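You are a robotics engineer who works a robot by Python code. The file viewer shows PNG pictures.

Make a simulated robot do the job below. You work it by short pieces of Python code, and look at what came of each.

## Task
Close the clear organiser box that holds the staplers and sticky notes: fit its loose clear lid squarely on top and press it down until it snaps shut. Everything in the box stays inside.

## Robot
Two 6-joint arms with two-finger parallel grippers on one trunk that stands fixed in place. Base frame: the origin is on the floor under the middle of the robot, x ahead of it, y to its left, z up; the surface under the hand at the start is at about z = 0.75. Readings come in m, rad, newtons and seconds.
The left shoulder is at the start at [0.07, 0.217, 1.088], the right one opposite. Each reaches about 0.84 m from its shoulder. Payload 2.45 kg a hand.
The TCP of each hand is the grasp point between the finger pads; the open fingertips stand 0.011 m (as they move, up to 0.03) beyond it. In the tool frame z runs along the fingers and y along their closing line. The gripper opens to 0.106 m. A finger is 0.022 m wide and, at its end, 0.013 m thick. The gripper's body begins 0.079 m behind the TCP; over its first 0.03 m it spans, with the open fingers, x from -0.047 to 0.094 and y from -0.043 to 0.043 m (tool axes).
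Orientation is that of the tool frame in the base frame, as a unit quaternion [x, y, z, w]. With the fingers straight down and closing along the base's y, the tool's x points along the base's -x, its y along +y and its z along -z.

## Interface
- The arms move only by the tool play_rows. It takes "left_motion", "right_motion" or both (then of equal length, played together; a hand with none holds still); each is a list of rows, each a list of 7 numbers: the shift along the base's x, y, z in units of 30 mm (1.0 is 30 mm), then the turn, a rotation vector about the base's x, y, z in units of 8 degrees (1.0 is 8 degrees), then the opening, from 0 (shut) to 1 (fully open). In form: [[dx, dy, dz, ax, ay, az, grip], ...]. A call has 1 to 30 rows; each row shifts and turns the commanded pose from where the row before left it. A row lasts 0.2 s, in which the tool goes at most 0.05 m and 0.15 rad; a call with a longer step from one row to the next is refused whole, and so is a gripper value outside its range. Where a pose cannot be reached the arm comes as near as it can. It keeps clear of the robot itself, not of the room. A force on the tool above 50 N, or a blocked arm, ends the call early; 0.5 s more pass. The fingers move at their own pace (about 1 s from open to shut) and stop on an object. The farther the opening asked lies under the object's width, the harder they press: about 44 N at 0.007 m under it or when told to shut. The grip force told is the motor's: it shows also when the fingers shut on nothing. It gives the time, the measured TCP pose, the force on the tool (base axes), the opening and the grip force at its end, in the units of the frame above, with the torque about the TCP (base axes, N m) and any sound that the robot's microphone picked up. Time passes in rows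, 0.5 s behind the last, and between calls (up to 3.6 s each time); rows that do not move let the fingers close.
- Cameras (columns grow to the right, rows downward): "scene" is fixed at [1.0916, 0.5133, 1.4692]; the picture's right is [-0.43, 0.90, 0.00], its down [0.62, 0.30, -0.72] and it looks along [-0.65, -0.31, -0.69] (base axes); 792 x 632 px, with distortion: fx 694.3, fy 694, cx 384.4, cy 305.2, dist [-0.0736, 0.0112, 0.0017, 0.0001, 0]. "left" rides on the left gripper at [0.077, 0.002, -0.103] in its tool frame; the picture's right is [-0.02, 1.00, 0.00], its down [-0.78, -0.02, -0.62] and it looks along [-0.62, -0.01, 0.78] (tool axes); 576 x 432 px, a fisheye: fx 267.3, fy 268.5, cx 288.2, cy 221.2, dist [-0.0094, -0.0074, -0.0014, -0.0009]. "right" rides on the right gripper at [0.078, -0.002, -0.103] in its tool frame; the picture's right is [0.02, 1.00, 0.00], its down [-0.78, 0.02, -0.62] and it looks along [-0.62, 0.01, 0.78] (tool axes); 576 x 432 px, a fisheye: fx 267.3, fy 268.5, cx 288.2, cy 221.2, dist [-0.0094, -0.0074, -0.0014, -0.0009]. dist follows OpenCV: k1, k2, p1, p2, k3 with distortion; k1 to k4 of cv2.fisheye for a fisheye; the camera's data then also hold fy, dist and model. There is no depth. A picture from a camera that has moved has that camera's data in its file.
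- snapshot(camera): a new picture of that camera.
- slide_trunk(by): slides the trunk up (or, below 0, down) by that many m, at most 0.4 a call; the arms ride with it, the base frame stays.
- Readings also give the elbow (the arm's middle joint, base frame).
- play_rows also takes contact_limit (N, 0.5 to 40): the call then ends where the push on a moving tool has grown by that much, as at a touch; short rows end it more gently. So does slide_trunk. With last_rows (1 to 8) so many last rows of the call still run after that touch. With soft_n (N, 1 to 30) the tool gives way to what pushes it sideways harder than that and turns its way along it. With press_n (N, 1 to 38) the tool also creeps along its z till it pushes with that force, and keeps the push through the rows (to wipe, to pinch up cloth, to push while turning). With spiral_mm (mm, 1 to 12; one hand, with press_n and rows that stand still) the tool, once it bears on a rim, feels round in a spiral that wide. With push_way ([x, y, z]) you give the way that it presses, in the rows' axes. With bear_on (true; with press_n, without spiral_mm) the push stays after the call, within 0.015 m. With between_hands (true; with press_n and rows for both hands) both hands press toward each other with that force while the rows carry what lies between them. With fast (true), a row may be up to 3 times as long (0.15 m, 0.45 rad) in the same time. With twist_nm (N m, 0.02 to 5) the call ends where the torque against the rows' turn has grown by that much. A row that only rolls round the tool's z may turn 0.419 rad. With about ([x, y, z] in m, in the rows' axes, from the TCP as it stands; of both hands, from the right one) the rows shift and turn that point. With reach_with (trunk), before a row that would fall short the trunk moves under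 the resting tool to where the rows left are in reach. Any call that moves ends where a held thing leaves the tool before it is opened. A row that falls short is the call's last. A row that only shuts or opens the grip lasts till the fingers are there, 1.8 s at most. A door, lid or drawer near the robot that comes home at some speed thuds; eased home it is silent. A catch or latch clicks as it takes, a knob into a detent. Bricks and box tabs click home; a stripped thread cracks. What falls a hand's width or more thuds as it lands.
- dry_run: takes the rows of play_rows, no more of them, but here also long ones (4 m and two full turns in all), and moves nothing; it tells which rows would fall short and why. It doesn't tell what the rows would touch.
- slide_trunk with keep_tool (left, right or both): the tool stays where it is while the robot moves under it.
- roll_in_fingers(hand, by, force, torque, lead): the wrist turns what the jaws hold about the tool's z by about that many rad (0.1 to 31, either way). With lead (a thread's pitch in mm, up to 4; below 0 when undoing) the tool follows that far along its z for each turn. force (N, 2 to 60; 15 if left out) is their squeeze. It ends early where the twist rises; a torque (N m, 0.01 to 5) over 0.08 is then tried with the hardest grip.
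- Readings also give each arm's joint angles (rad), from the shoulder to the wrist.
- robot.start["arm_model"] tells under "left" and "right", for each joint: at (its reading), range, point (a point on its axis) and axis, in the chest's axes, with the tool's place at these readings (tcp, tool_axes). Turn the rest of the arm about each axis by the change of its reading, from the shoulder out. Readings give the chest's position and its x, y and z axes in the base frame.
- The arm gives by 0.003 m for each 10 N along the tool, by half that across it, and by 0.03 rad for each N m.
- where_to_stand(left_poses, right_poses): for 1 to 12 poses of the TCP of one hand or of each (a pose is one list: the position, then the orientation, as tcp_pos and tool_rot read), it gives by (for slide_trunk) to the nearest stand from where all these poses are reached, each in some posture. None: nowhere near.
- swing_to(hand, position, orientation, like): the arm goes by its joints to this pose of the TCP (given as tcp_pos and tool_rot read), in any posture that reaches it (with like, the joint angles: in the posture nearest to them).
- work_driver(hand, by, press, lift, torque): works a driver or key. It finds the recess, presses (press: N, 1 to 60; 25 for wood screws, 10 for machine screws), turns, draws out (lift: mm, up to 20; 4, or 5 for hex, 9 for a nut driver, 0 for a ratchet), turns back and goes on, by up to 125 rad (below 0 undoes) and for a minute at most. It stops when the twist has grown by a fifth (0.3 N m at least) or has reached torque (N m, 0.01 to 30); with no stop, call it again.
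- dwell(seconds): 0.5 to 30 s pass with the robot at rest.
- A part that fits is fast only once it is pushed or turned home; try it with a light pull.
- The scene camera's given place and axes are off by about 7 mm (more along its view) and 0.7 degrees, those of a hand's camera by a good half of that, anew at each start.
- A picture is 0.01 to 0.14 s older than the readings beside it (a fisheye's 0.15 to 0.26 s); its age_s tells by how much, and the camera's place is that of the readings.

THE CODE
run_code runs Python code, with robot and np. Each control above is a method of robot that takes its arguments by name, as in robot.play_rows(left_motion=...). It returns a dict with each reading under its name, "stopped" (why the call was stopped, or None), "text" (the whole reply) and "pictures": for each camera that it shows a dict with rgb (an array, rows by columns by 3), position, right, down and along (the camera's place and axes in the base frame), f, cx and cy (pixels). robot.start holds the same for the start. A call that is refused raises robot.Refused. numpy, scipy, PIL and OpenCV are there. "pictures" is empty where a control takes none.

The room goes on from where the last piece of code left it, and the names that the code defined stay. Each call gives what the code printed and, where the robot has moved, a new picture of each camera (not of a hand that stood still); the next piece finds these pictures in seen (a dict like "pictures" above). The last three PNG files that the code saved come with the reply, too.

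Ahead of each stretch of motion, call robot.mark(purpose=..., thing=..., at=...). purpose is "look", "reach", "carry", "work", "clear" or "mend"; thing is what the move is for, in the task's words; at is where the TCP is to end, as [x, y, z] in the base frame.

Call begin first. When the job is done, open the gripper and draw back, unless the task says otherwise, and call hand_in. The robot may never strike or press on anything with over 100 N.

Request:
begin()

```text
The code runs in /workdir/runs/start0.
clock: 0.0
left_tcp_pos: [0.3952, 0.4128, 0.9944]
left_tool_rot: [-0.001, 1.0, -0.001, 0.0]
left_wrist_force: [0.5, 0.0, 0.4]
left_torque: [0.02, 0.0, 0.01]
left_grip_width: 0.1064
left_grasp_force: 0.1
left_joint angles: [0.185, 1.897, 0.0, 1.953, 1.939, -1.621, 0.361]
left_elbow: [0.0775, 0.4977, 1.1864]
right_tcp_pos: [0.6065, 0.0114, 1.0937]
right_tool_rot: [0.0, 1.0, -0.001, -0.001]
right_wrist_force: [0.1, 0.7, 0.1]
right_torque: [0.0, -0.01, 0.0]
right_grip_width: 0.1059
right_grasp_force: 0.2
right_joint angles: [1.953, -0.372, 0.0, 0.033, 0.147, -1.957, 0.403]
right_elbow: [0.3164, -0.1093, 1.2186]
trunk travel left (down, up): [-0.56, 0.38]
chest position: [0.0028, 0.0021, 1.0875]
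chest axes: [[1.0, 0.0004, -0.003], [-0.0004, 1.0, -0.0018], [0.003, 0.0019, 1.0]]
at 0 s; pictures: scene, right, left
```

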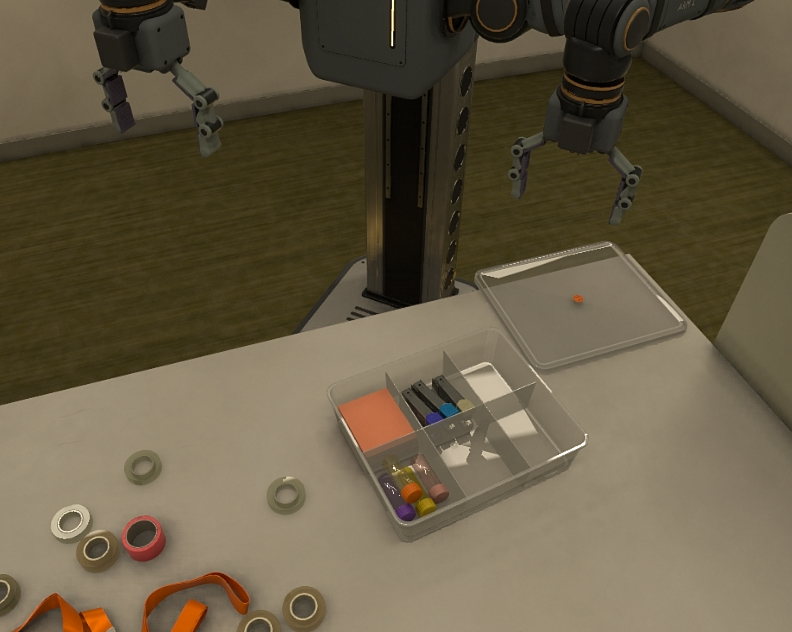

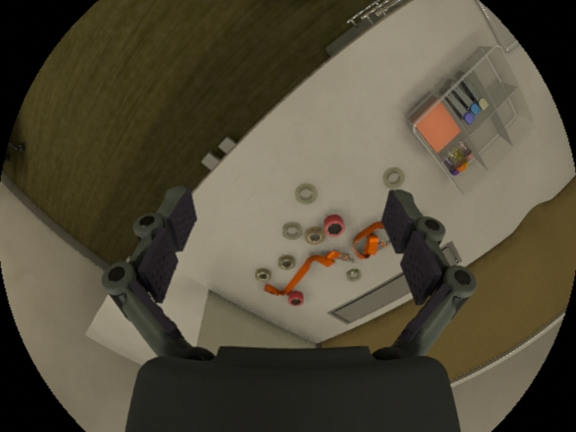

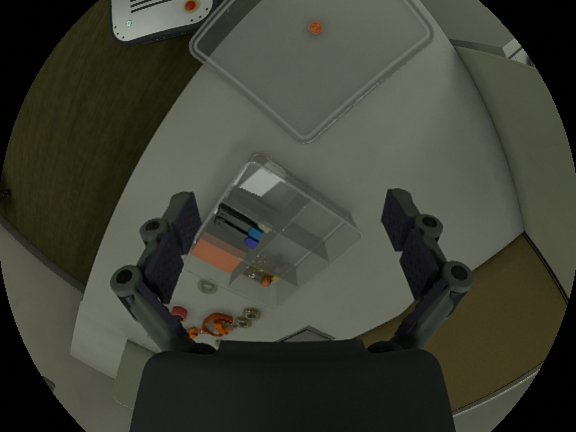

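```python
import numpy as np, cv2
from PIL import Image
S=robot.start
print(S.keys())
for k,p in S['pictures'].items():
    print(k,{a:b for a,b in p.items() if a!='rgb'})
print(S['arm_model'])
def crop(p,box,sc,name):
    im=Image.fromarray(p['rgb'] if isinstance(p,dict) else p).crop(box)
    im=im.resize((int(im.width*sc),int(im.height*sc)),Image.BICUBIC); im.save(name)
P=S['pictures']
crop(P['scene'],(460,220,710,390),5,'a.png')
crop(P['scene'],(310,310,610,560),4,'b.png')
crop(P['left'],(170,0,460,330),4,'c.png')
```

```text
dict_keys(['stopped', 'text', 'clock', 'left_tcp_pos', 'left_tool_rot', 'left_wrist_force', 'left_torque', 'left_grip_width', 'left_grasp_force', 'left_joint angles', 'left_elbow', 'right_tcp_pos', 'right_tool_rot', 'right_wrist_force', 'right_torque', 'right_grip_width', 'right_grasp_force', 'right_joint angles', 'right_elbow', 'trunk travel left (down, up)', 'chest position', 'chest axes', 'pictures', 'arm_model'])
scene {'position': array([1.0916, 0.5133, 1.4692]), 'right': array([-0.4296,  0.903 ,  0.    ]), 'down': array([ 0.6248,  0.2973, -0.7219]), 'along': array([-0.6519, -0.3101, -0.6919]), 'f': 694.3, 'cx': 384.4, 'cy': 305.2, 'fy': 694.0, 'dist': array([-0.0736,  0.0112,  0.0017,  0.0001,  0.    ]), 'model': 'radial', 'age_s': 0.027}
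right {'position': array([0.5277, 0.0098, 1.1988]), 'right': array([-2.280e-02,  9.997e-01, -9.000e-04]), 'down': array([0.7848, 0.0185, 0.6195]), 'along': array([ 0.6194,  0.0134, -0.785 ]), 'f': 267.3, 'cx': 288.2, 'cy': 221.2, 'fy': 268.5, 'dist': array([-0.0094, -0.0074, -0.0014, -0.0009]), 'model': 'fisheye', 'age_s': 0.18}
left {'position': array([0.3171, 0.4147, 1.0979]), 'right': array([ 0.0212,  0.9998, -0.0015]), 'down': array([ 0.7836, -0.0157,  0.6211]), 'along': array([ 0.621 , -0.0144, -0.7837]), 'f': 267.3, 'cx': 288.2, 'cy': 221.2, 'fy': 268.5, 'dist': array([-0.0094, -0.0074, -0.0014, -0.0009]), 'model': 'fisheye', 'age_s': 0.2}
{'left': {'at': [0.18535, 1.89752, 0.0, 1.95302, 1.93924, -1.62159, 0.36198], 'range': [[-1.15192, 2.96706], [-0.40143, 2.56563], [0.0, 0.0], [0.03491, 2.51327], [-2.86234, 2.86234], [-2.00713, 0.95993], [-3.00197, 3.00197]], 'point': [[0.0668, 0.1456, 0.0009], [0.0668, 0.2147, 0.001], [0.0614, 0.2992, 0.0293], [0.0779, 0.4963, 0.1009], [0.1835, 0.4859, 0.1174], [0.3882, 0.4084, 0.1296], [0.3885, 0.4086, 0.0746]], 'axis': [[0.0, -1.0, -0.0018], [0.9823, -0.0003, 0.1872], [0.0, 0.0, 0.0], [0.1773, 0.3227, -0.9298], [-0.9339, 0.3533, -0.0555], [-0.3536, -0.9354, -0.0047], [-0.006, -0.0028, 1.0]], 'slides': [False, False, False, False, False, False, False], 'tcp': [0.3895, 0.409, -0.0874], 'tool_axes': [[-1.0, -0.0005, -0.006], [-0.0005, 1.0, 0.0028], [0.006, 0.0028, -1.0]]}, 'right': {'at': [1.95372, -0.37245, 0.0, 0.03316, 0.14748, -1.95739, 0.40352], 'range': [[-1.15192, 2.96706], [-0.40143, 2.56563], [0.0, 0.0], [0.03491, 2.51327], [-2.86234, 2.86234], [-2.00713, 0.95993], [-3.00197, 3.00197]], 'point': [[0.0668, -0.1497, 0.0004], [0.0668, -0.2187, 0.0002], [0.1438, -0.1863, 0.0316], [0.3124, -0.1106, 0.1322], [0.4121, -0.0728,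 0.1445], [0.5985, 0.0068, 0.2282], [0.5987, 0.0069, 0.1732]], 'axis': [[0.0, -1.0, -0.0018], [0.3764, 0.0017, -0.9265], [0.0, 0.0, 0.0], [0.3371, -0.9317, 0.1352], [0.85, 0.363, 0.3818], [0.393, -0.9196, -0.0006], [0.0046, 0.0026, -1.0]], 'slides': [False, False, False, False, False, False, False], 'tcp': [0.5994, 0.0074, 0.0112], 'tool_axes': [[-1.0, -0.0004, -0.0046], [-0.0004, 1.0, 0.0026], [0.0046, 0.0026, -1.0]]}}
at 0 s; pictures: a.png, b.png, c.png
```

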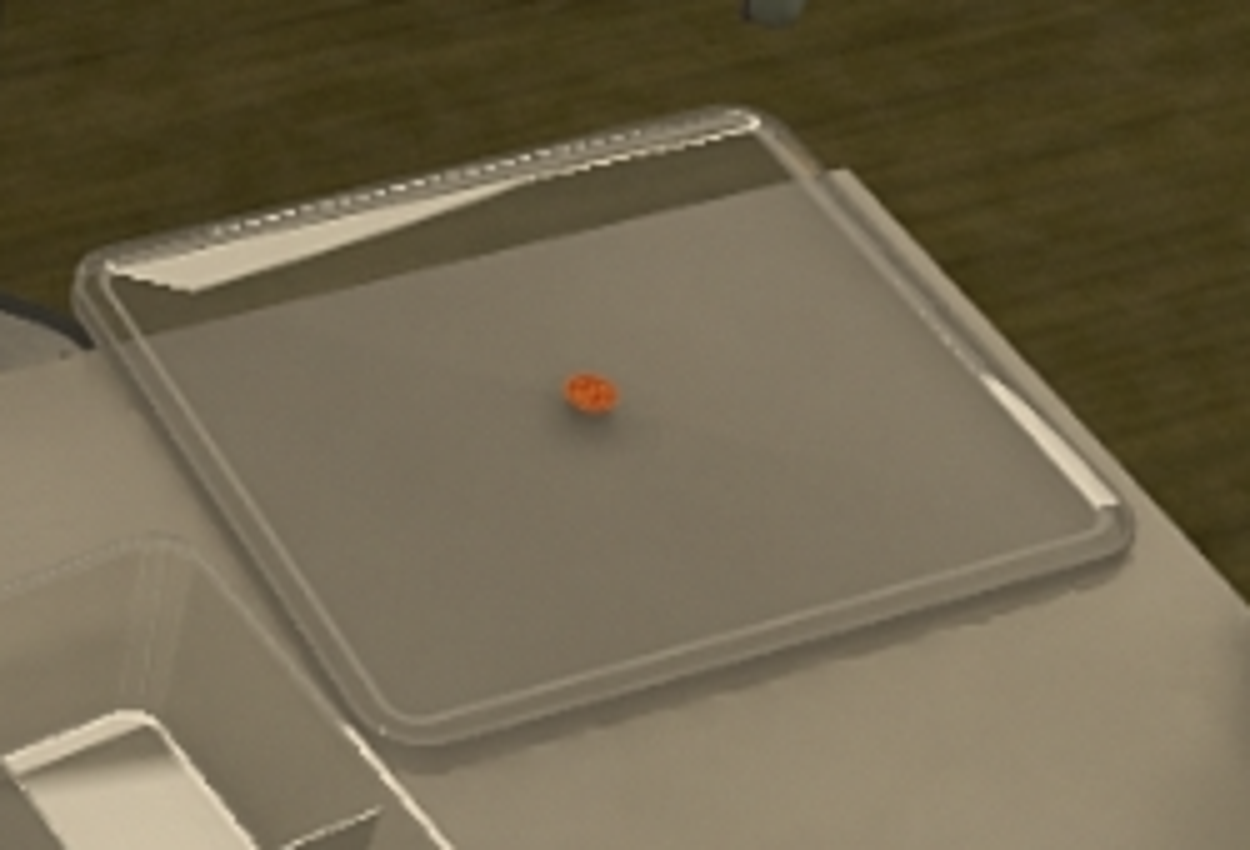

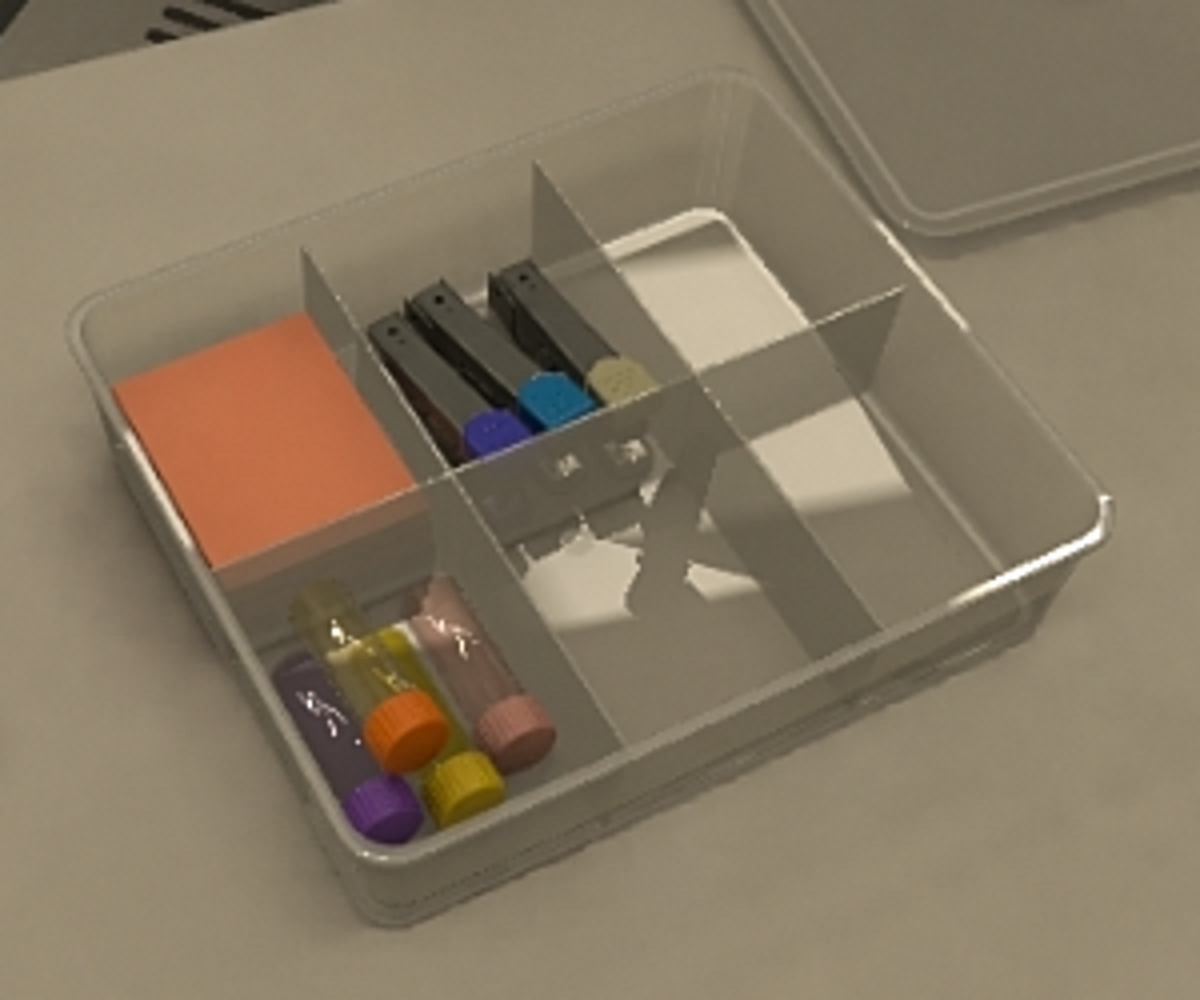

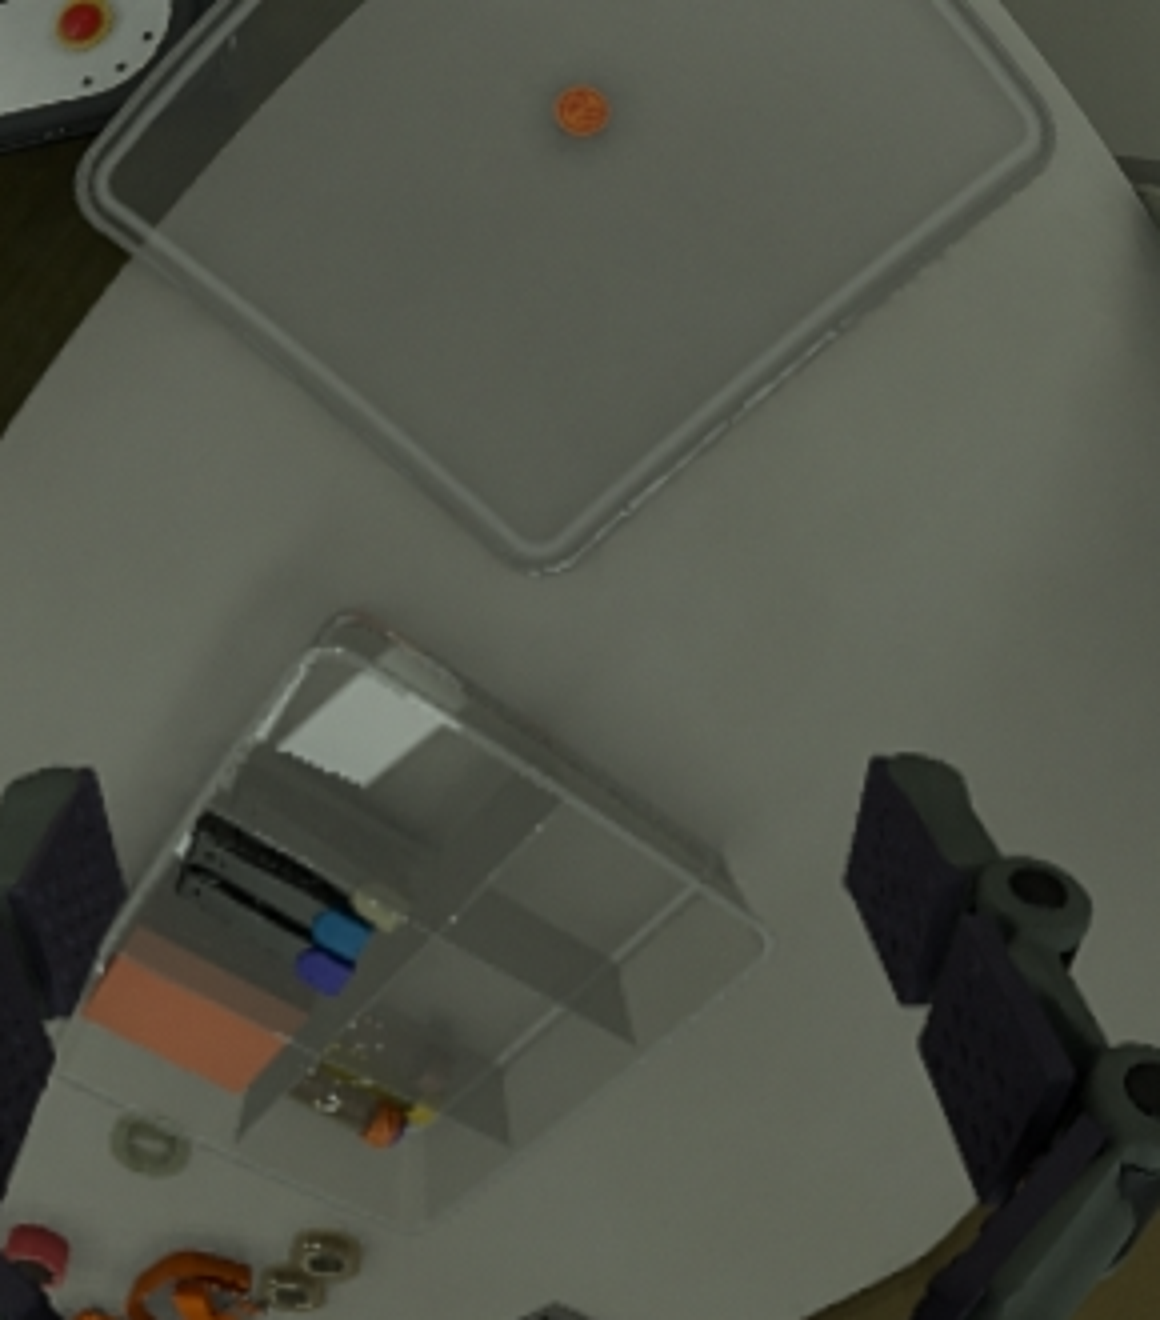

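```python
from scipy.spatial.transform import Rotation as Rot
from scipy.optimize import least_squares
def Kmat(p): return np.array([[p['f'],0,p['cx']],[0,p['fy'],p['cy']],[0,0,1.]])
def Rm(p):
    M=np.array([p['right'],p['down'],p['along']],float)
    U,_,V=np.linalg.svd(M); return U@V
def ray(p,uv):
    uv=np.array(uv,float).reshape(-1,1,2)
    if p['model']=='fisheye':
        n=cv2.fisheye.undistortPoints(uv,Kmat(p),np.array(p['dist'],float))
    else:
        n=cv2.undistortPoints(uv,Kmat(p),np.array(p['dist'],float))
    n=n.reshape(-1,2); d=np.c_[n,np.ones(len(n))]@Rm(p)
    return d/np.linalg.norm(d,axis=1)[:,None]
def proj(p,X):
    X=np.array(X,float).reshape(-1,3); c=(X-p['position'])@Rm(p).T
    if p['model']=='fisheye':
        r=np.hypot(c[:,0],c[:,1]); th=np.arctan2(r,c[:,2]); k=p['dist']
        td=th*(1+k[0]*th**2+k[1]*th**4+k[2]*th**6+k[3]*th**8)
        s=td/np.maximum(r,1e-9)
        return np.c_[p['f']*c[:,0]*s+p['cx'],p['fy']*c[:,1]*s+p['cy']]
    u,_=cv2.projectPoints(c,np.zeros(3),np.zeros(3),Kmat(p),np.array(p['dist'],float)); return u.reshape(-1,2)
def onz(p,uv,z):
    d=ray(p,uv); t=(z-p['position'][2])/d[:,2]; return p['position']+d*t[:,None]
def tri(lst):
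    A=np.zeros((3,3));b=np.zeros(3)
    for p,uv in lst:
        d=ray(p,uv)[0]; M=np.eye(3)-np.outer(d,d); A+=M; b+=M@p['position']
    X=np.linalg.solve(A,b)
    return X,[np.round(proj(p,X)[0]-np.array(uv),1) for p,uv in lst]
np.set_printoptions(precision=4,suppress=True)
sc,L,R=P['scene'],P['left'],P['right']
def u(box,s,x,y): return (box[0]+(x+.5)/s-.5,box[1]+(y+.5)/s-.5)
A=(460,220);B=(310,310);C=(170,0)
print('knob',tri([(sc,u(A,5,591,394)),(L,u(C,4,582,110))]))
print('lid c1',tri([(sc,u(A,5,405,724)),(L,u(C,4,538,553))]))
print('lid c2',tri([(sc,u(A,5,1108,522)),(L,u(C,4,1036,133))]))
print('lid c3',tri([(sc,u(A,5,105,270)),(L,u(C,4,100,186))]))
print('box c',tri([(sc,u(B,4,1108,520)),(L,u(C,4,771,942))]))
print('box c',tri([(sc,u(B,4,735,70)),(L,u(C,4,318,652))]))
print('box div',tri([(sc,u(B,4,905,287)),(L,u(C,4,562,800))]))
print('box div',tri([(sc,u(B,4,695,375)),(L,u(C,4,440,930))]))
print('tape',tri([(sc,(286,494)),(R,(393.5,177.5)),(L,u(C,4,150,1142))]))
crop(R,(390,0,576,210),6,'a.png')
crop(L,(170,0,460,160),5,'b.png')
crop(sc,(555,280,605,320),20,'c.png')
```

```text
knob (array([0.2973, 0.4486, 0.7698]), [array([-2.4, -0.3]), array([ 3. , -0.4])])
lid c1 (array([0.4421, 0.4351, 0.765 ]), [array([-2. , -0.5]), array([ 2.1, -0.2])])
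lid c2 (array([0.283 , 0.5968, 0.7645]), [array([-3.8,  1.1]), array([ 3.9, -0.4])])
lid c3 (array([0.3105, 0.3041, 0.7736]), [array([0.1, 0.1]), array([-0.2,  0. ])])
box c (array([0.5732, 0.521 , 0.8102]), [array([-2.4, -0.2]), array([ 1.8, -0.1])])
box c (array([0.4521, 0.367 , 0.8162]), [array([-0.9, -0.4]), array([ 1.1, -0.2])])
box div (array([0.5113, 0.4419, 0.8078]), [array([-2.5, -0.6]), array([ 2.4, -0.3])])
box div (array([0.5691, 0.3968, 0.8049]), [array([-0.2, -0.1]), array([ 0.2, -0. ])])
tape (array([0.7593, 0.2269, 0.7566]), [array([-1.7,  2.8]), array([ 2. , -1.1]), array([-1.6,  0.2])])
at 0 s; pictures: a.png, b.png, c.png
```

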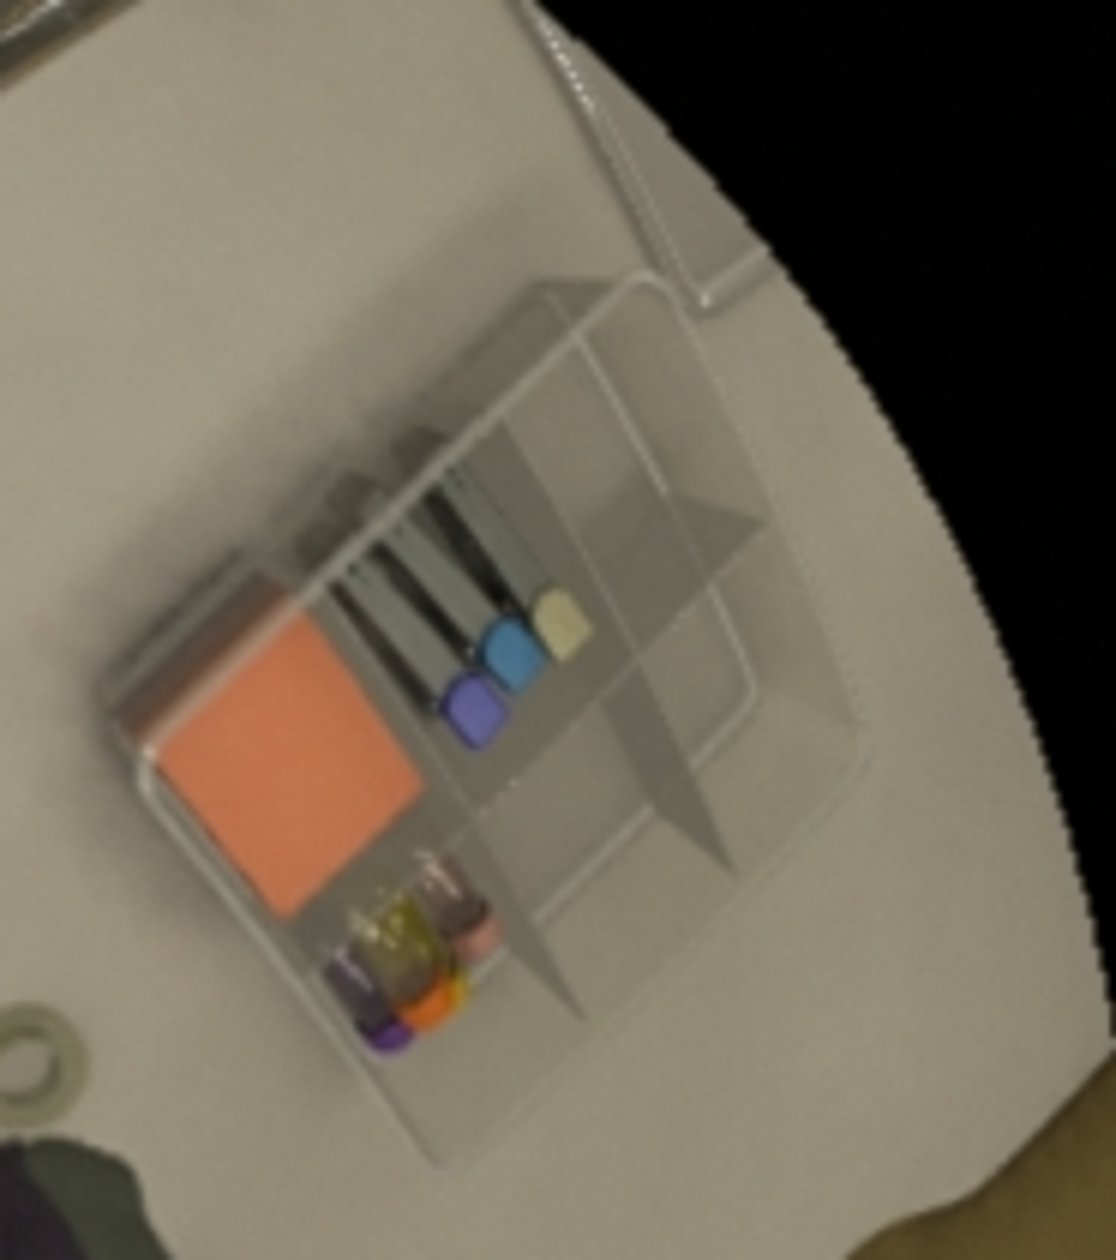

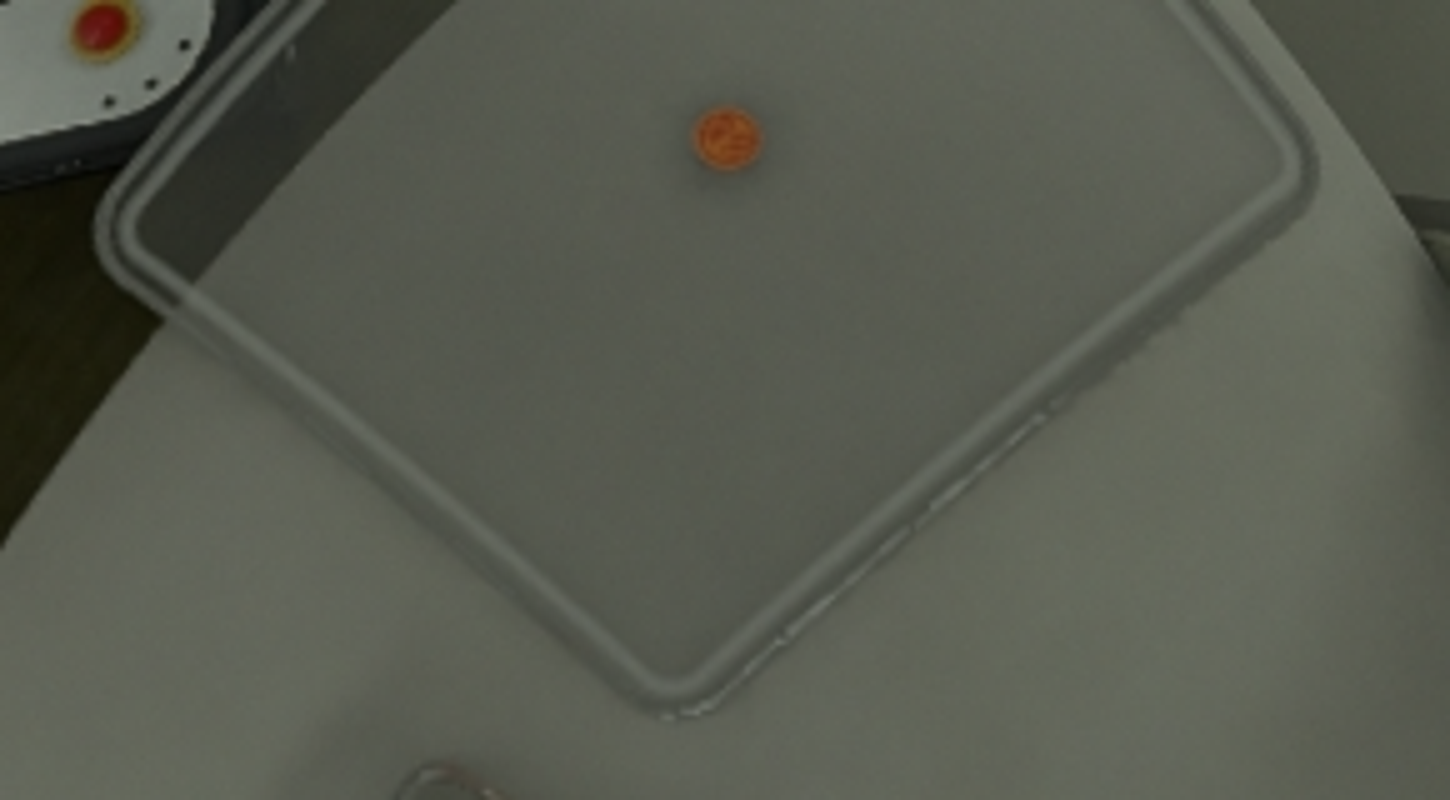

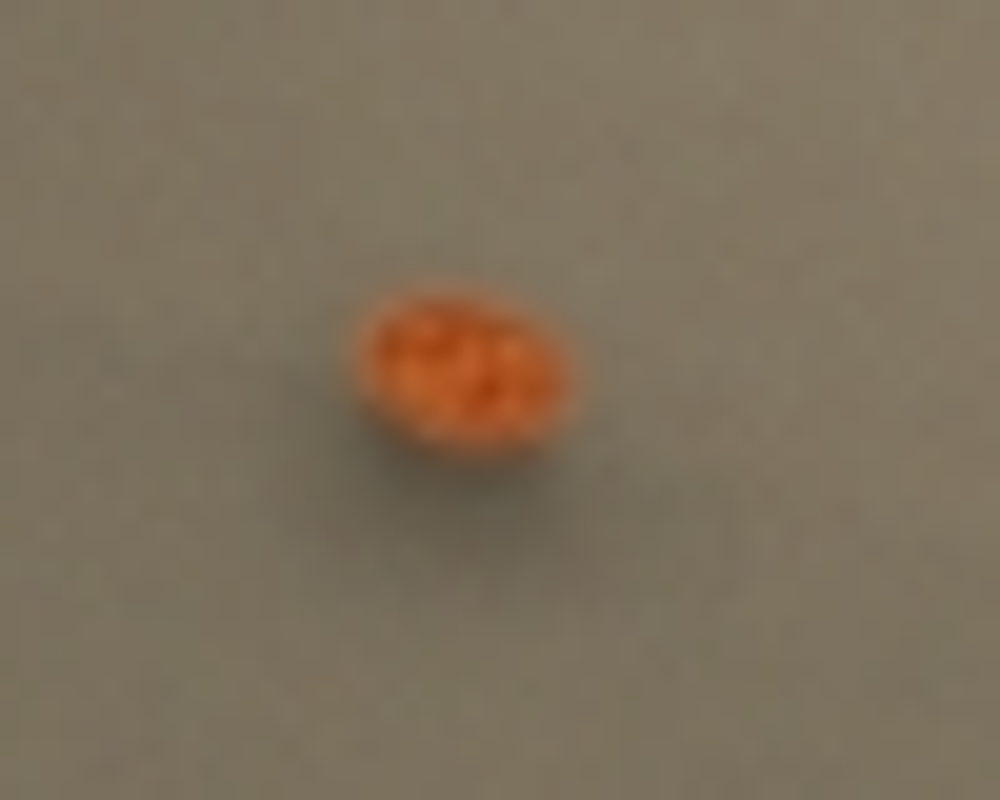

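```python
def ortho(p,z,c,half,res=0.0005,ang=0,grid=0.05,gain=True):
    # image: up=+x', left=+y'
    n=int(2*half[0]/res); m=int(2*half[1]/res)
    a=half[0]-(np.arange(n)+.5)*res; b=half[1]-(np.arange(m)+.5)*res
    Aa,Bb=np.meshgrid(a,b,indexing='ij')
    ca,sa=np.cos(ang),np.sin(ang)
    X=np.c_[(c[0]+ca*Aa-sa*Bb).ravel(),(c[1]+sa*Aa+ca*Bb).ravel(),np.full(n*m,z)]
    if p['model']=='fisheye': uv=proj(p,X)
    else:
        cc=(X-p['position'])@Rm(p).T; x=cc[:,0]/cc[:,2]; y=cc[:,1]/cc[:,2]; k=p['dist']; r2=x*x+y*y
        g=1+k[0]*r2+k[1]*r2*r2+k[4]*r2**3
        uv=np.c_[p['f']*(x*g+2*k[2]*x*y+k[3]*(r2+2*x*x))+p['cx'],p['fy']*(y*g+k[2]*(r2+2*y*y)+2*k[3]*x*y)+p['cy']]
    im=cv2.remap(np.ascontiguousarray(p['rgb']),uv[:,0].reshape(n,m).astype('f4'),uv[:,1].reshape(n,m).astype('f4'),cv2.INTER_CUBIC)
    if gain:
        lo,hi=np.percentile(im,[3,98]); im=np.clip((im.astype(float)-lo)/(hi-lo)*235+10,0,255).astype('u1')
    if grid:
        for t in np.arange(-1,1,grid):
            for s in np.arange(-1,1,grid):
                i=int((half[0]-t)/res); j=int((half[1]-s)/res)
                if 0<=i<n and 0<=j<m: cv2.drawMarker(im,(j,i),(0,255,255),cv2.MARKER_CROSS,7,1)
    return im
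Image.fromarray(np.hstack([ortho(sc,.765,(.3,.45),(.2,.2)),ortho(L,.765,(.3,.45),(.2,.2))])).save('a.png')
Image.fromarray(np.hstack([ortho(k,.812,(.6,.375),(.2,.2),res=0.0006) for k in (sc,L,R)])).save('b.png')
q=robot.snapshot(camera='scene'); print(q.keys()); 
print(np.abs(q['pictures']['scene']['rgb'].astype(int)-sc['rgb']).mean())
```

```text
dict_keys(['stopped', 'text', 'taken', 'pictures'])
0.8571873801304181
at 0 s; pictures: a.png, b.png
```

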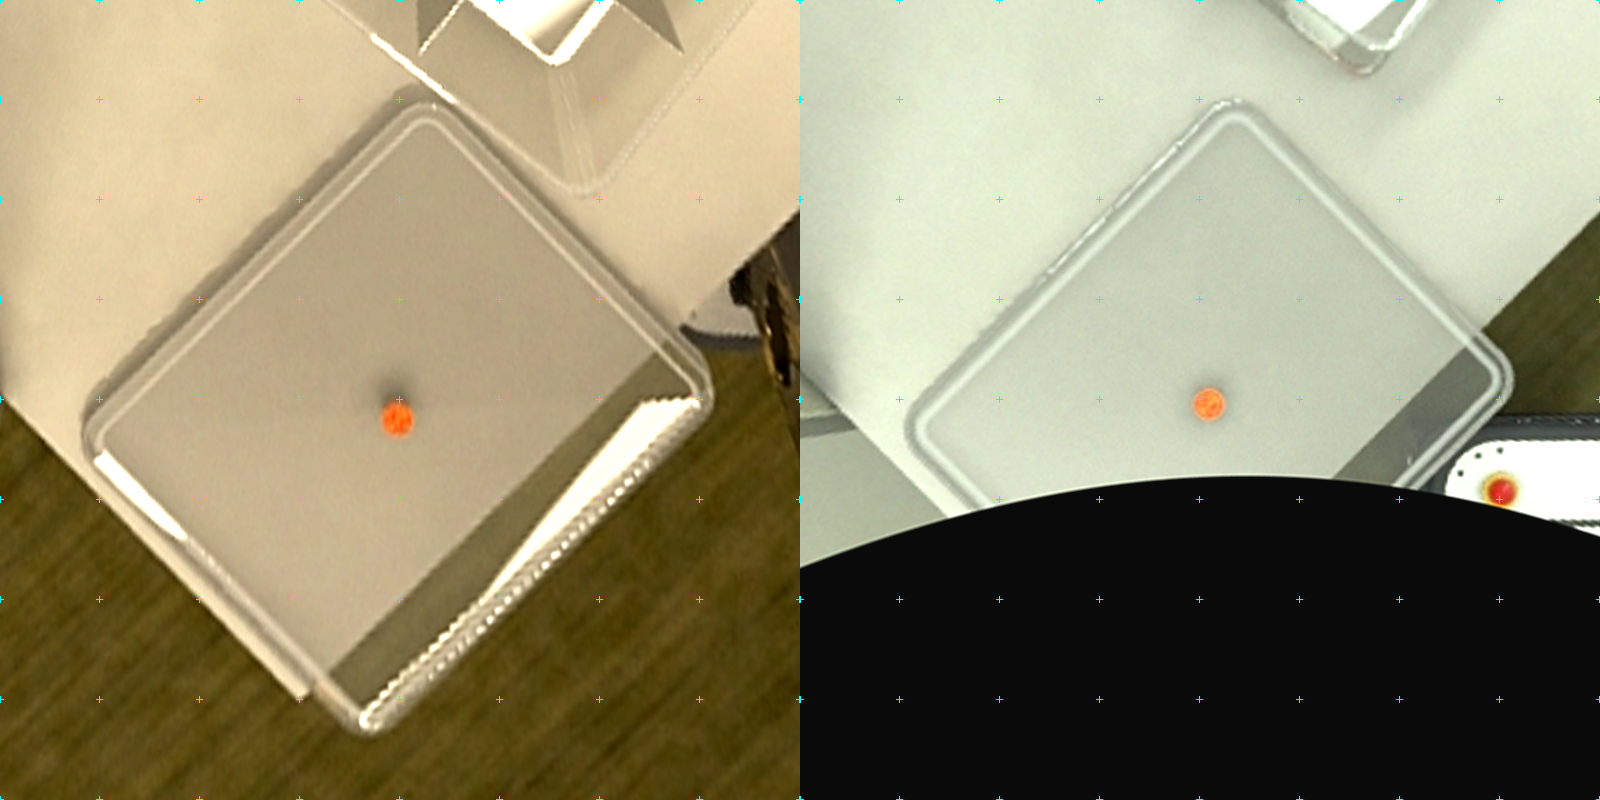

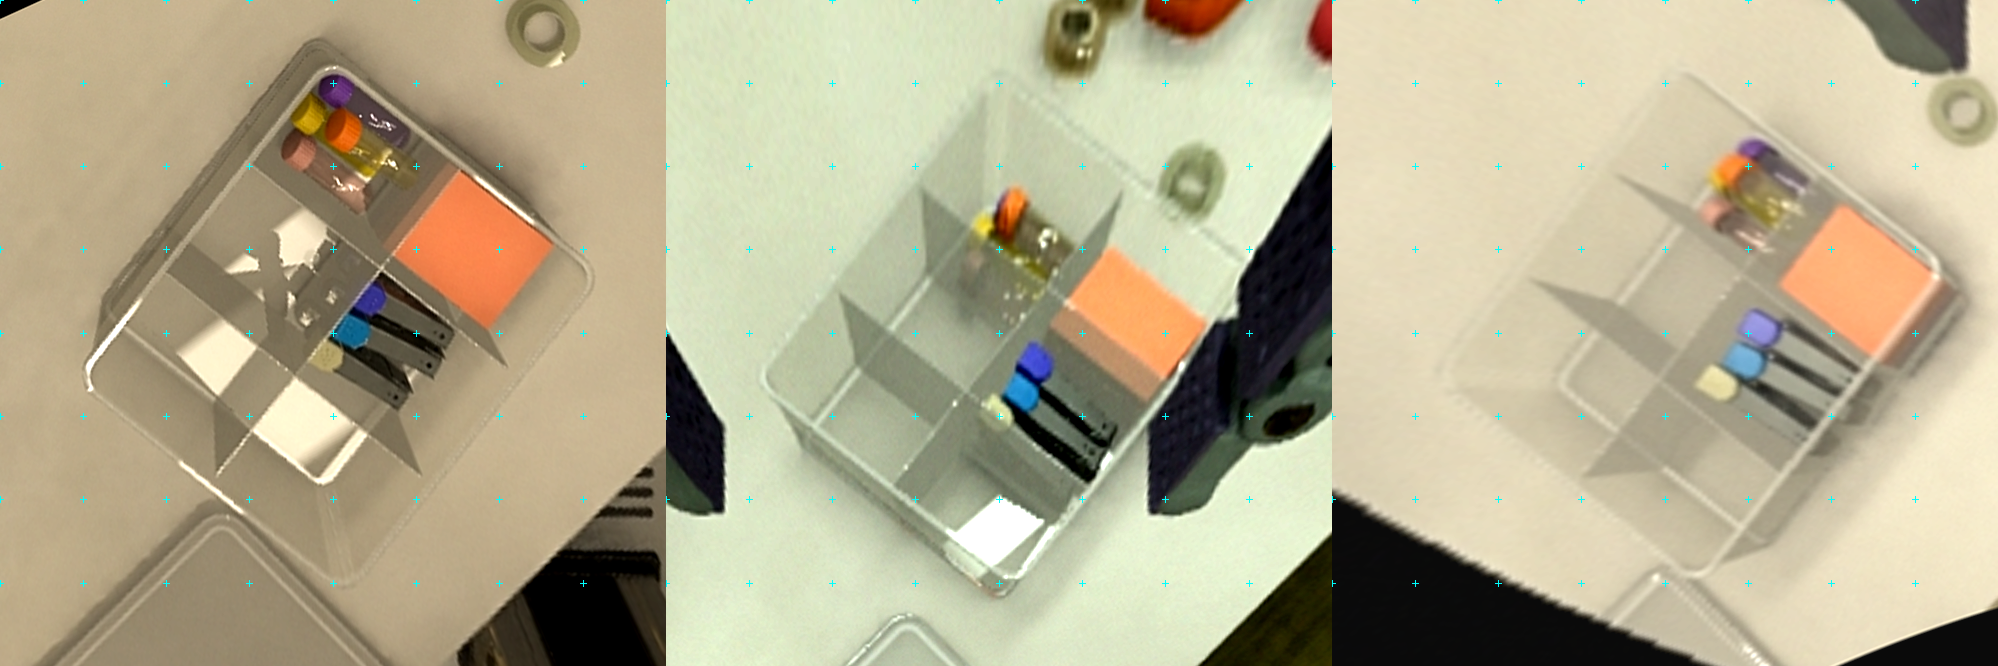

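```python
print('panel',onz(sc,[(716,345),(792,430)],.75),'table corner',onz(sc,[u(A,5,845,170),(0,405),(300,332)],.75))
AM=S['arm_model']
def fk(q,hand='left',chest=None,axes=None):
    m=AM[hand]; chest=np.array(S['chest position'] if chest is None else chest); Ca=np.array(S['chest axes'] if axes is None else axes).T
    Rr=np.eye(3); t=np.zeros(3); pts=[]
    for i in range(7):
        p=np.array(m['point'][i]); a=np.array(m['axis'][i]); pts.append(Rr@p+t)
        if np.linalg.norm(a)<.5: continue
        Ri=Rot.from_rotvec(a/np.linalg.norm(a)*(q[i]-m['at'][i])).as_matrix()
        t=Rr@(p-Ri@p)+t; Rr=Rr@Ri
    tcp=Rr@np.array(m['tcp'])+t; T=Rr@np.array(m['tool_axes']).T
    return chest+Ca@tcp, Ca@T, np.array([chest+Ca@p for p in pts])
print(fk(S['left_joint angles']))
def side(a,up=1,pitch=0):
    a=np.radians(a); pt=np.radians(pitch)
    z=np.array([np.cos(a)*np.cos(pt),np.sin(a)*np.cos(pt),-np.sin(pt)]); x=up*np.array([-np.sin(a),np.cos(a),0]); y=np.cross(z,x)
    return np.c_[x,y,z]
def quat(M): return Rot.from_matrix(M).as_quat()
rng=np.array(AM['left']['range']); idx=[0,1,3,4,5,6]
def ik(pos,M,q0,dz=0,hand='left'):
    ch=np.array(S['chest position'])+[0,0,dz]
    def f(v):
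        q=np.zeros(7); q[idx]=v; p,T,_=fk(q,hand,ch)
        return np.r_[p-pos,0.2*Rot.from_matrix(T@M.T).as_rotvec()]
    r=least_squares(f,np.clip(np.array(q0)[idx],rng[idx,0]+1e-3,rng[idx,1]-1e-3),bounds=(rng[idx,0],rng[idx,1]))
    q=np.zeros(7); q[idx]=r.x; return q,np.linalg.norm(r.fun)
def allik(pos,M,dz=0,n=25,hand='left'):
    out=[]; g=np.random.default_rng(0)
    for i in range(n):
        q,e=ik(pos,M,g.uniform(rng[:,0],rng[:,1]+1e-9),dz,hand)
        if e<1e-3 and not any(np.abs(q-o).max()<.05 for o in out): out.append(q)
    return out
for up in (1,-1):
    poses=[list(np.r_[.19,.345,.765,quat(side(46,up))]),list(np.r_[.22,.375,.765,quat(side(46,up))]),list(np.r_[.22,.375,.86,quat(side(46,up))]),list(np.r_[.52,.31,.82,quat(side(38,up))])]
    print(up,robot.where_to_stand(left_poses=poses)['text'])
for dz in (0,.1,.2):
  for nm,pos,a in (('pre',(.18,.335,.765),46),('box',(.52,.31,.82),38)):
    for q in allik(np.array(pos),side(a,1),dz,n=14):
        print(dz,nm,q,'elbow',fk(q,chest=np.array(S['chest position'])+[0,0,dz])[2][3])
```

```text
panel [[0.2835 0.6561 0.75  ]
 [0.3975 0.7655 0.75  ]] table corner [[ 0.131   0.5     0.75  ]
 [ 0.8061 -0.1885  0.75  ]
 [ 0.5166  0.1051  0.75  ]]
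(array([0.392, 0.411, 0.998]), array([[-1.    ,  0.0002,  0.0033],
       [ 0.0001,  1.    ,  0.0004],
       [-0.0033,  0.0005, -1.    ]]), array([[0.0695, 0.1477, 1.0879],
       [0.0695, 0.2168, 1.0879],
       [0.0642, 0.3014, 1.116 ],
       [0.0809, 0.4987, 1.1871],
       [0.1865, 0.4883, 1.2033],
       [0.3913, 0.4109, 1.215 ],
       [0.3914, 0.411 , 1.16  ]]))
1 by: 0.2
-1 by: 0.2
0 box [-0.2484 -0.2093  0.      1.9841  1.5996  0.5967  2.861 ] elbow [0.0266 0.155  0.7985]
0 box [-0.2482 -0.2092  0.      1.9841 -1.5416 -0.5966 -0.281 ] elbow [0.0266 0.1551 0.7985]
0.1 pre [-1.0591 -0.1553  0.      1.8253 -2.3435 -1.0378  0.9942] elbow [-0.1724  0.1708  1.0182]
0.1 box [-0.2209 -0.1354  0.      1.6537 -1.8835 -0.6639  0.2264] elbow [0.0337 0.1767 0.8938]
0.1 box [-0.2211 -0.1354  0.      1.6538  1.2578  0.6641 -2.9149] elbow [0.0337 0.1767 0.8938]
0.2 pre [-0.7692 -0.0937  0.      1.3229 -2.3437 -1.2137  1.1362] elbow [-0.1153  0.189   1.0545]
0.2 box [-0.0848 -0.0914  0.      1.192  -2.1588 -0.8169  0.6577] elbow [0.0738 0.1897 0.9902]
0.2 box [-0.085  -0.0914  0.      1.1922  0.9827  0.8171 -2.4838] elbow [0.0738 0.1897 0.9902]
at 0 s; pictures: scene
```

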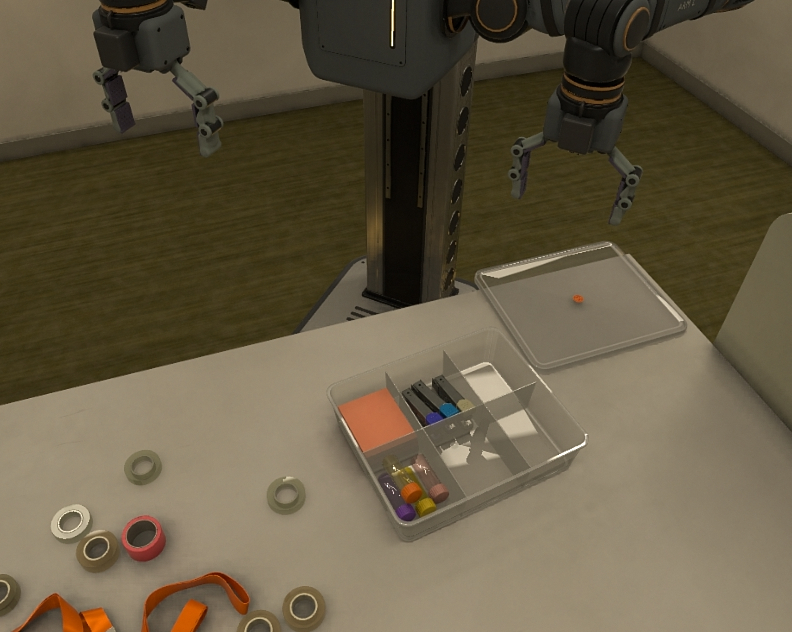

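```python
q0=np.array(S['left_joint angles'])
def handpts(p,T):
    loc=np.array([[x,y,z] for x in(-.047,.11) for y in(-.045,.045) for z in(-.079,-.14)]+[[0,.07,.01],[0,-.07,.01]])
    return p+loc@T.T
n46=np.array([np.cos(np.radians(46.5)),np.sin(np.radians(46.5)),0])
edge=np.array([.297,.448,.76])-.105*n46
print(edge)
for dz in (.15,.2,.25):
  for up in (1,-1):
    pos=edge-.06*n46+[0,0,.02]
    for q in allik(pos,side(46.5,up),dz,n=10):
        print(dz,up,q)
        if dz==.2:
          for s in np.linspace(0,1,11):
            p,T,pts=fk(q0+(q-q0)*s,chest=np.array(S['chest position'])+[0,0,dz])
            print('   ',round(s,1),p,'z',T[:,2].round(2),'wrist',pts[5].round(2),'low',handpts(p,T)[:,2].min().round(3))
```

```text
[0.2247 0.3718 0.76  ]
0.15 1 [-0.955  -0.1552  0.      1.6643 -2.3545 -1.0945  1.0247]
0.15 -1 [-0.9546 -0.1553  0.      1.6638 -2.3546 -1.0947 -2.1168]
0.2 1 [-0.8085 -0.1214  0.      1.4078 -2.3502 -1.1865  1.097 ]
    0.0 [0.392 0.411 1.198] z [ 0.  0. -1.] wrist [0.39 0.41 1.41] low 1.188
    0.1 [0.4312 0.4768 1.1326] z [ 0.1   0.18 -0.98] wrist [0.41 0.44 1.34] low 1.111
    0.2 [0.4495 0.5363 1.066 ] z [ 0.15  0.37 -0.92] wrist [0.42 0.46 1.26] low 1.034
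    0.3 [0.4444 0.5851 1.0017] z [ 0.16  0.56 -0.81] wrist [0.41 0.46 1.18] low 0.96
    0.4 [0.4177 0.6177 0.9438] z [ 0.14  0.73 -0.67] wrist [0.39 0.46 1.09] low 0.894
    0.5 [0.3758 0.6293 0.8959] z [ 0.12  0.86 -0.5 ] wrist [0.35 0.44 1.  ] low 0.839
    0.6 [0.3273 0.6168 0.8593] z [ 0.14  0.94 -0.31] wrist [0.3  0.41 0.93] low 0.797
    0.7 [0.2802 0.5791 0.8325] z [ 0.21  0.97 -0.14] wrist [0.24 0.37 0.86] low 0.762
    0.8 [0.2402 0.517  0.8122] z [ 0.34  0.94 -0.02] wrist [0.17 0.31 0.82] low 0.742
    0.9 [0.2084 0.4325 0.7949] z [0.51 0.86 0.03] wrist [0.1  0.25 0.79] low 0.726
    1.0 [0.1834 0.3283 0.78  ] z [0.69 0.73 0.  ] wrist [0.03 0.17 0.78] low 0.71
0.2 -1 [-0.808  -0.1214  0.      1.4072 -2.3503 -1.1867 -2.0445]
    0.0 [0.392 0.411 1.198] z [ 0.  0. -1.] wrist [0.39 0.41 1.41] low 1.188
    0.1 [0.4312 0.4768 1.1326] z [ 0.1   0.18 -0.98] wrist [0.41 0.44 1.34] low 1.109
    0.2 [0.4495 0.5364 1.066 ] z [ 0.15  0.37 -0.92] wrist [0.42 0.46 1.26] low 1.029
    0.3 [0.4443 0.5851 1.0017] z [ 0.16  0.56 -0.81] wrist [0.41 0.46 1.18] low 0.955
    0.4 [0.4177 0.6178 0.9438] z [ 0.14  0.73 -0.67] wrist [0.39 0.46 1.09] low 0.896
    0.5 [0.3757 0.6294 0.8958] z [ 0.12  0.86 -0.5 ] wrist [0.35 0.44 1.  ] low 0.859
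    0.6 [0.3272 0.6169 0.8593] z [ 0.14  0.94 -0.31] wrist [0.3  0.41 0.93] low 0.833
    0.7 [0.2801 0.5792 0.8325] z [ 0.21  0.97 -0.14] wrist [0.24 0.37 0.86] low 0.788
    0.8 [0.2401 0.5171 0.8122] z [ 0.34  0.94 -0.02] wrist [0.17 0.31 0.82] low 0.749
    0.9 [0.2084 0.4325 0.7949] z [0.51 0.86 0.03] wrist [0.1  0.25 0.79] low 0.73
    1.0 [0.1834 0.3283 0.78  ] z [0.69 0.73 0.  ] wrist [0.03 0.17 0.78] low 0.71
0.25 1 [-0.6337 -0.0973  0.      1.0907 -2.3537 -1.295   1.1967]
0.25 -1 [-0.6332 -0.0973  0.      1.0899 -2.3537 -1.2952 -1.9447]
at 0 s; pictures: none, as the robot has not moved
```

```python
def bez(Ps,s):
    Ps=[np.array(p,float) for p in Ps]
    while len(Ps)>1: Ps=[a*(1-s)+b*s for a,b in zip(Ps[:-1],Ps[1:])]
    return Ps[0]
def slerpM(A,B,s): return Rot.from_rotvec(s*Rot.from_matrix(B@A.T).as_rotvec()).as_matrix()@A
p0=np.array(S['left_tcp_pos']); M0=Rot.from_quat(S['left_tool_rot']).as_matrix()
q=q0.copy()
for dz in np.linspace(0,.2,6):
    q,e=ik(p0,M0,q,dz); print('trunk',dz,q,round(e,4))
q1=q.copy()
pre=edge-.055*n46+[0,0,.0]
for up in (1,-1):
    M1=side(46.5,up); print(up,np.degrees(Rot.from_matrix(M1@M0.T).magnitude()))
    q=q1.copy()
    for s in np.linspace(0,1,16):
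        p=bez([p0,[.27,.41,.97],[pre[0],pre[1]+.01,.88],pre],s); M=slerpM(M0,M1,min(1,s/.9))
        q,e=ik(p,M,q,.2); _,T,pts=fk(q,chest=np.array(S['chest position'])+[0,0,.2])
        print('  ',round(s,2),p.round(3),q.round(2),round(e,4),'wrist',pts[5].round(2),'low',handpts(p,T)[:,2].min().round(3))
```

```text
trunk 0.0 [ 0.1553  1.9203  0.      1.9397  1.9533 -1.5923  0.3473] 0.0
trunk 0.04 [ 0.2506  1.5704  0.      1.9813  1.6744 -1.8013  0.4243] 0.0005
trunk 0.08 [ 0.131   1.5704  0.      1.9889  1.6277 -1.7094  0.4234] 0.0054
trunk 0.12 [ 0.0103  1.5705  0.      1.9918  1.579  -1.6059  0.4226] 0.0072
trunk 0.16 [-0.1102  1.5705  0.      1.9897  1.5294 -1.4911  0.4224] 0.006
trunk 0.2 [-0.2299  1.5704  0.      1.9829  1.4795 -1.3654  0.423 ] 0.0016
1 98.03202467195557
   0.0 [0.395 0.413 0.994] [-0.23  1.57  0.    1.98  1.48 -1.37  0.42] 0.0016 wrist [0.4  0.41 1.21] low 0.984
   0.07 [0.371 0.411 0.989] [-0.27  1.57  0.    2.1   1.32 -1.41  0.53] 0.0154 wrist [0.38 0.38 1.2 ] low 0.969
   0.13 [0.347 0.408 0.981] [-0.34  1.57  0.    2.22  1.13 -1.46  0.65] 0.0244 wrist [0.36 0.34 1.19] low 0.953
   0.2 [0.325 0.404 0.972] [-0.45  1.57  0.    2.35  0.92 -1.5   0.78] 0.0276 wrist [0.32 0.31 1.17] low 0.936
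   0.27 [0.305 0.399 0.962] [-0.6   1.57  0.    2.46  0.67 -1.55  0.9 ] 0.0247 wrist [0.28 0.28 1.14] low 0.918
   0.33 [0.286 0.393 0.949] [-0.77  1.57  0.    2.51  0.44 -1.57  0.98] 0.017 wrist [0.24 0.27 1.12] low 0.901
   0.4 [0.268 0.386 0.936] [-0.82  0.92  0.    2.51 -0.13 -1.65  0.45] 0.0154 wrist [0.21 0.26 1.09] low 0.883
   0.47 [0.252 0.379 0.921] [-0.95  0.45  0.    2.51 -0.58 -1.41  0.13] 0.0054 wrist [0.17 0.24 1.06] low 0.863
   0.53 [0.237 0.371 0.905] [-1.04  0.1   0.    2.45 -0.89 -1.08  0.02] 0.0 wrist [0.14 0.22 1.03] low 0.843
   0.6 [0.224 0.364 0.887] [-1.08 -0.1   0.    2.34 -1.21 -0.84  0.14] 0.0 wrist [0.12 0.21 0.99] low 0.822
   0.67 [0.213 0.357 0.869] [-1.09 -0.16  0.    2.19 -1.57 -0.76  0.41] 0.0 wrist [0.1  0.19 0.95] low 0.801
   0.73 [0.204 0.35  0.849] [-1.06 -0.17  0.    2.02 -1.88 -0.8   0.68] 0.0 wrist [0.08 0.19 0.91] low 0.779
   0.8 [0.197 0.344 0.828] [-0.99 -0.15  0.    1.83 -2.11 -0.91  0.88] 0.0 wrist [0.06 0.18 0.86] low 0.758
   0.87 [0.191 0.339 0.806] [-0.9  -0.12  0.    1.61 -2.26 -1.06  1.01] 0.0 wrist [0.05 0.18 0.82] low 0.736
   0.93 [0.188 0.335 0.784] [-0.81 -0.11  0.    1.43 -2.33 -1.17  1.08] 0.0 wrist [0.04 0.18 0.78] low 0.714
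   1.0 [0.187 0.332 0.76 ] [-0.74 -0.1   0.    1.29 -2.34 -1.22  1.13] 0.0 wrist [0.04 0.17 0.76] low 0.69
-1 149.51057185020574
   0.0 [0.395 0.413 0.994] [-0.23  1.57  0.    1.98  1.48 -1.37  0.42] 0.0016 wrist [0.4  0.41 1.21] low 0.984
   0.07 [0.371 0.411 0.989] [-0.27  1.57  0.    2.02  1.45 -1.32  0.59] 0.0363 wrist [0.39 0.4  1.2 ] low 0.979
   0.13 [0.347 0.408 0.981] [-0.33  1.57  0.    2.09  1.34 -1.26  0.84] 0.0683 wrist [0.38 0.38 1.18] low 0.97
   0.2 [0.325 0.404 0.972] [-0.45  1.57  0.    2.26  1.03 -1.22  1.26] 0.0944 wrist [0.34 0.33 1.16] low 0.958
   0.27 [0.305 0.399 0.962] [-0.79  1.57  0.    2.48  0.31 -1.24  1.94] 0.1061 wrist [0.25 0.28 1.11] low 0.952
   0.33 [0.286 0.393 0.949] [-1.15  1.49  0.    2.49 -0.37 -1.24  2.41] 0.0968 wrist [0.17 0.28 1.06] low 0.918
   0.4 [0.268 0.386 0.936] [-1.15  1.15  0.    2.45 -0.56 -1.1   2.36] 0.0845 wrist [0.15 0.28 1.04] low 0.896
   0.47 [0.252 0.379 0.921] [-1.15  0.81  0.    2.36 -0.84 -0.87  2.44] 0.0745 wrist [0.13 0.28 1.01] low 0.871
   0.53 [0.237 0.371 0.905] [-1.15  0.54  0.    2.19 -1.37 -0.66  2.87] 0.0623 wrist [0.09 0.29 0.96] low 0.841
   0.6 [0.224 0.364 0.887] [-1.15  0.36  0.    2.17 -1.53 -0.64  3.  ] 0.0491 wrist [0.08 0.27 0.95] low 0.825
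   0.67 [0.213 0.357 0.869] [-1.15  0.21  0.    2.18 -1.54 -0.63  3.  ] 0.0511 wrist [0.07 0.25 0.95] low 0.809
   0.73 [0.204 0.35  0.849] [-1.15  0.08  0.    2.19 -1.52 -0.62  3.  ] 0.0678 wrist [0.07 0.23 0.95] low 0.788
   0.8 [0.197 0.344 0.828] [-1.1  -0.05  0.    2.16 -1.5  -0.64  3.  ] 0.0906 wrist [0.08 0.21 0.94] low 0.766
   0.87 [0.191 0.339 0.806] [-1.03 -0.15  0.    2.13 -1.45 -0.69  3.  ] 0.1141 wrist [0.1  0.19 0.94] low 0.743
   0.93 [0.188 0.335 0.784] [-0.99 -0.19  0.    2.08 -1.42 -0.72  3.  ] 0.1294 wrist [0.11 0.19 0.93] low 0.721
   1.0 [0.187 0.332 0.76 ] [-0.95 -0.17  0.    2.01 -1.4  -0.73  3.  ] 0.1358 wrist [0.11 0.19 0.91] low 0.698
at 0 s; pictures: none, as the robot has not moved
```

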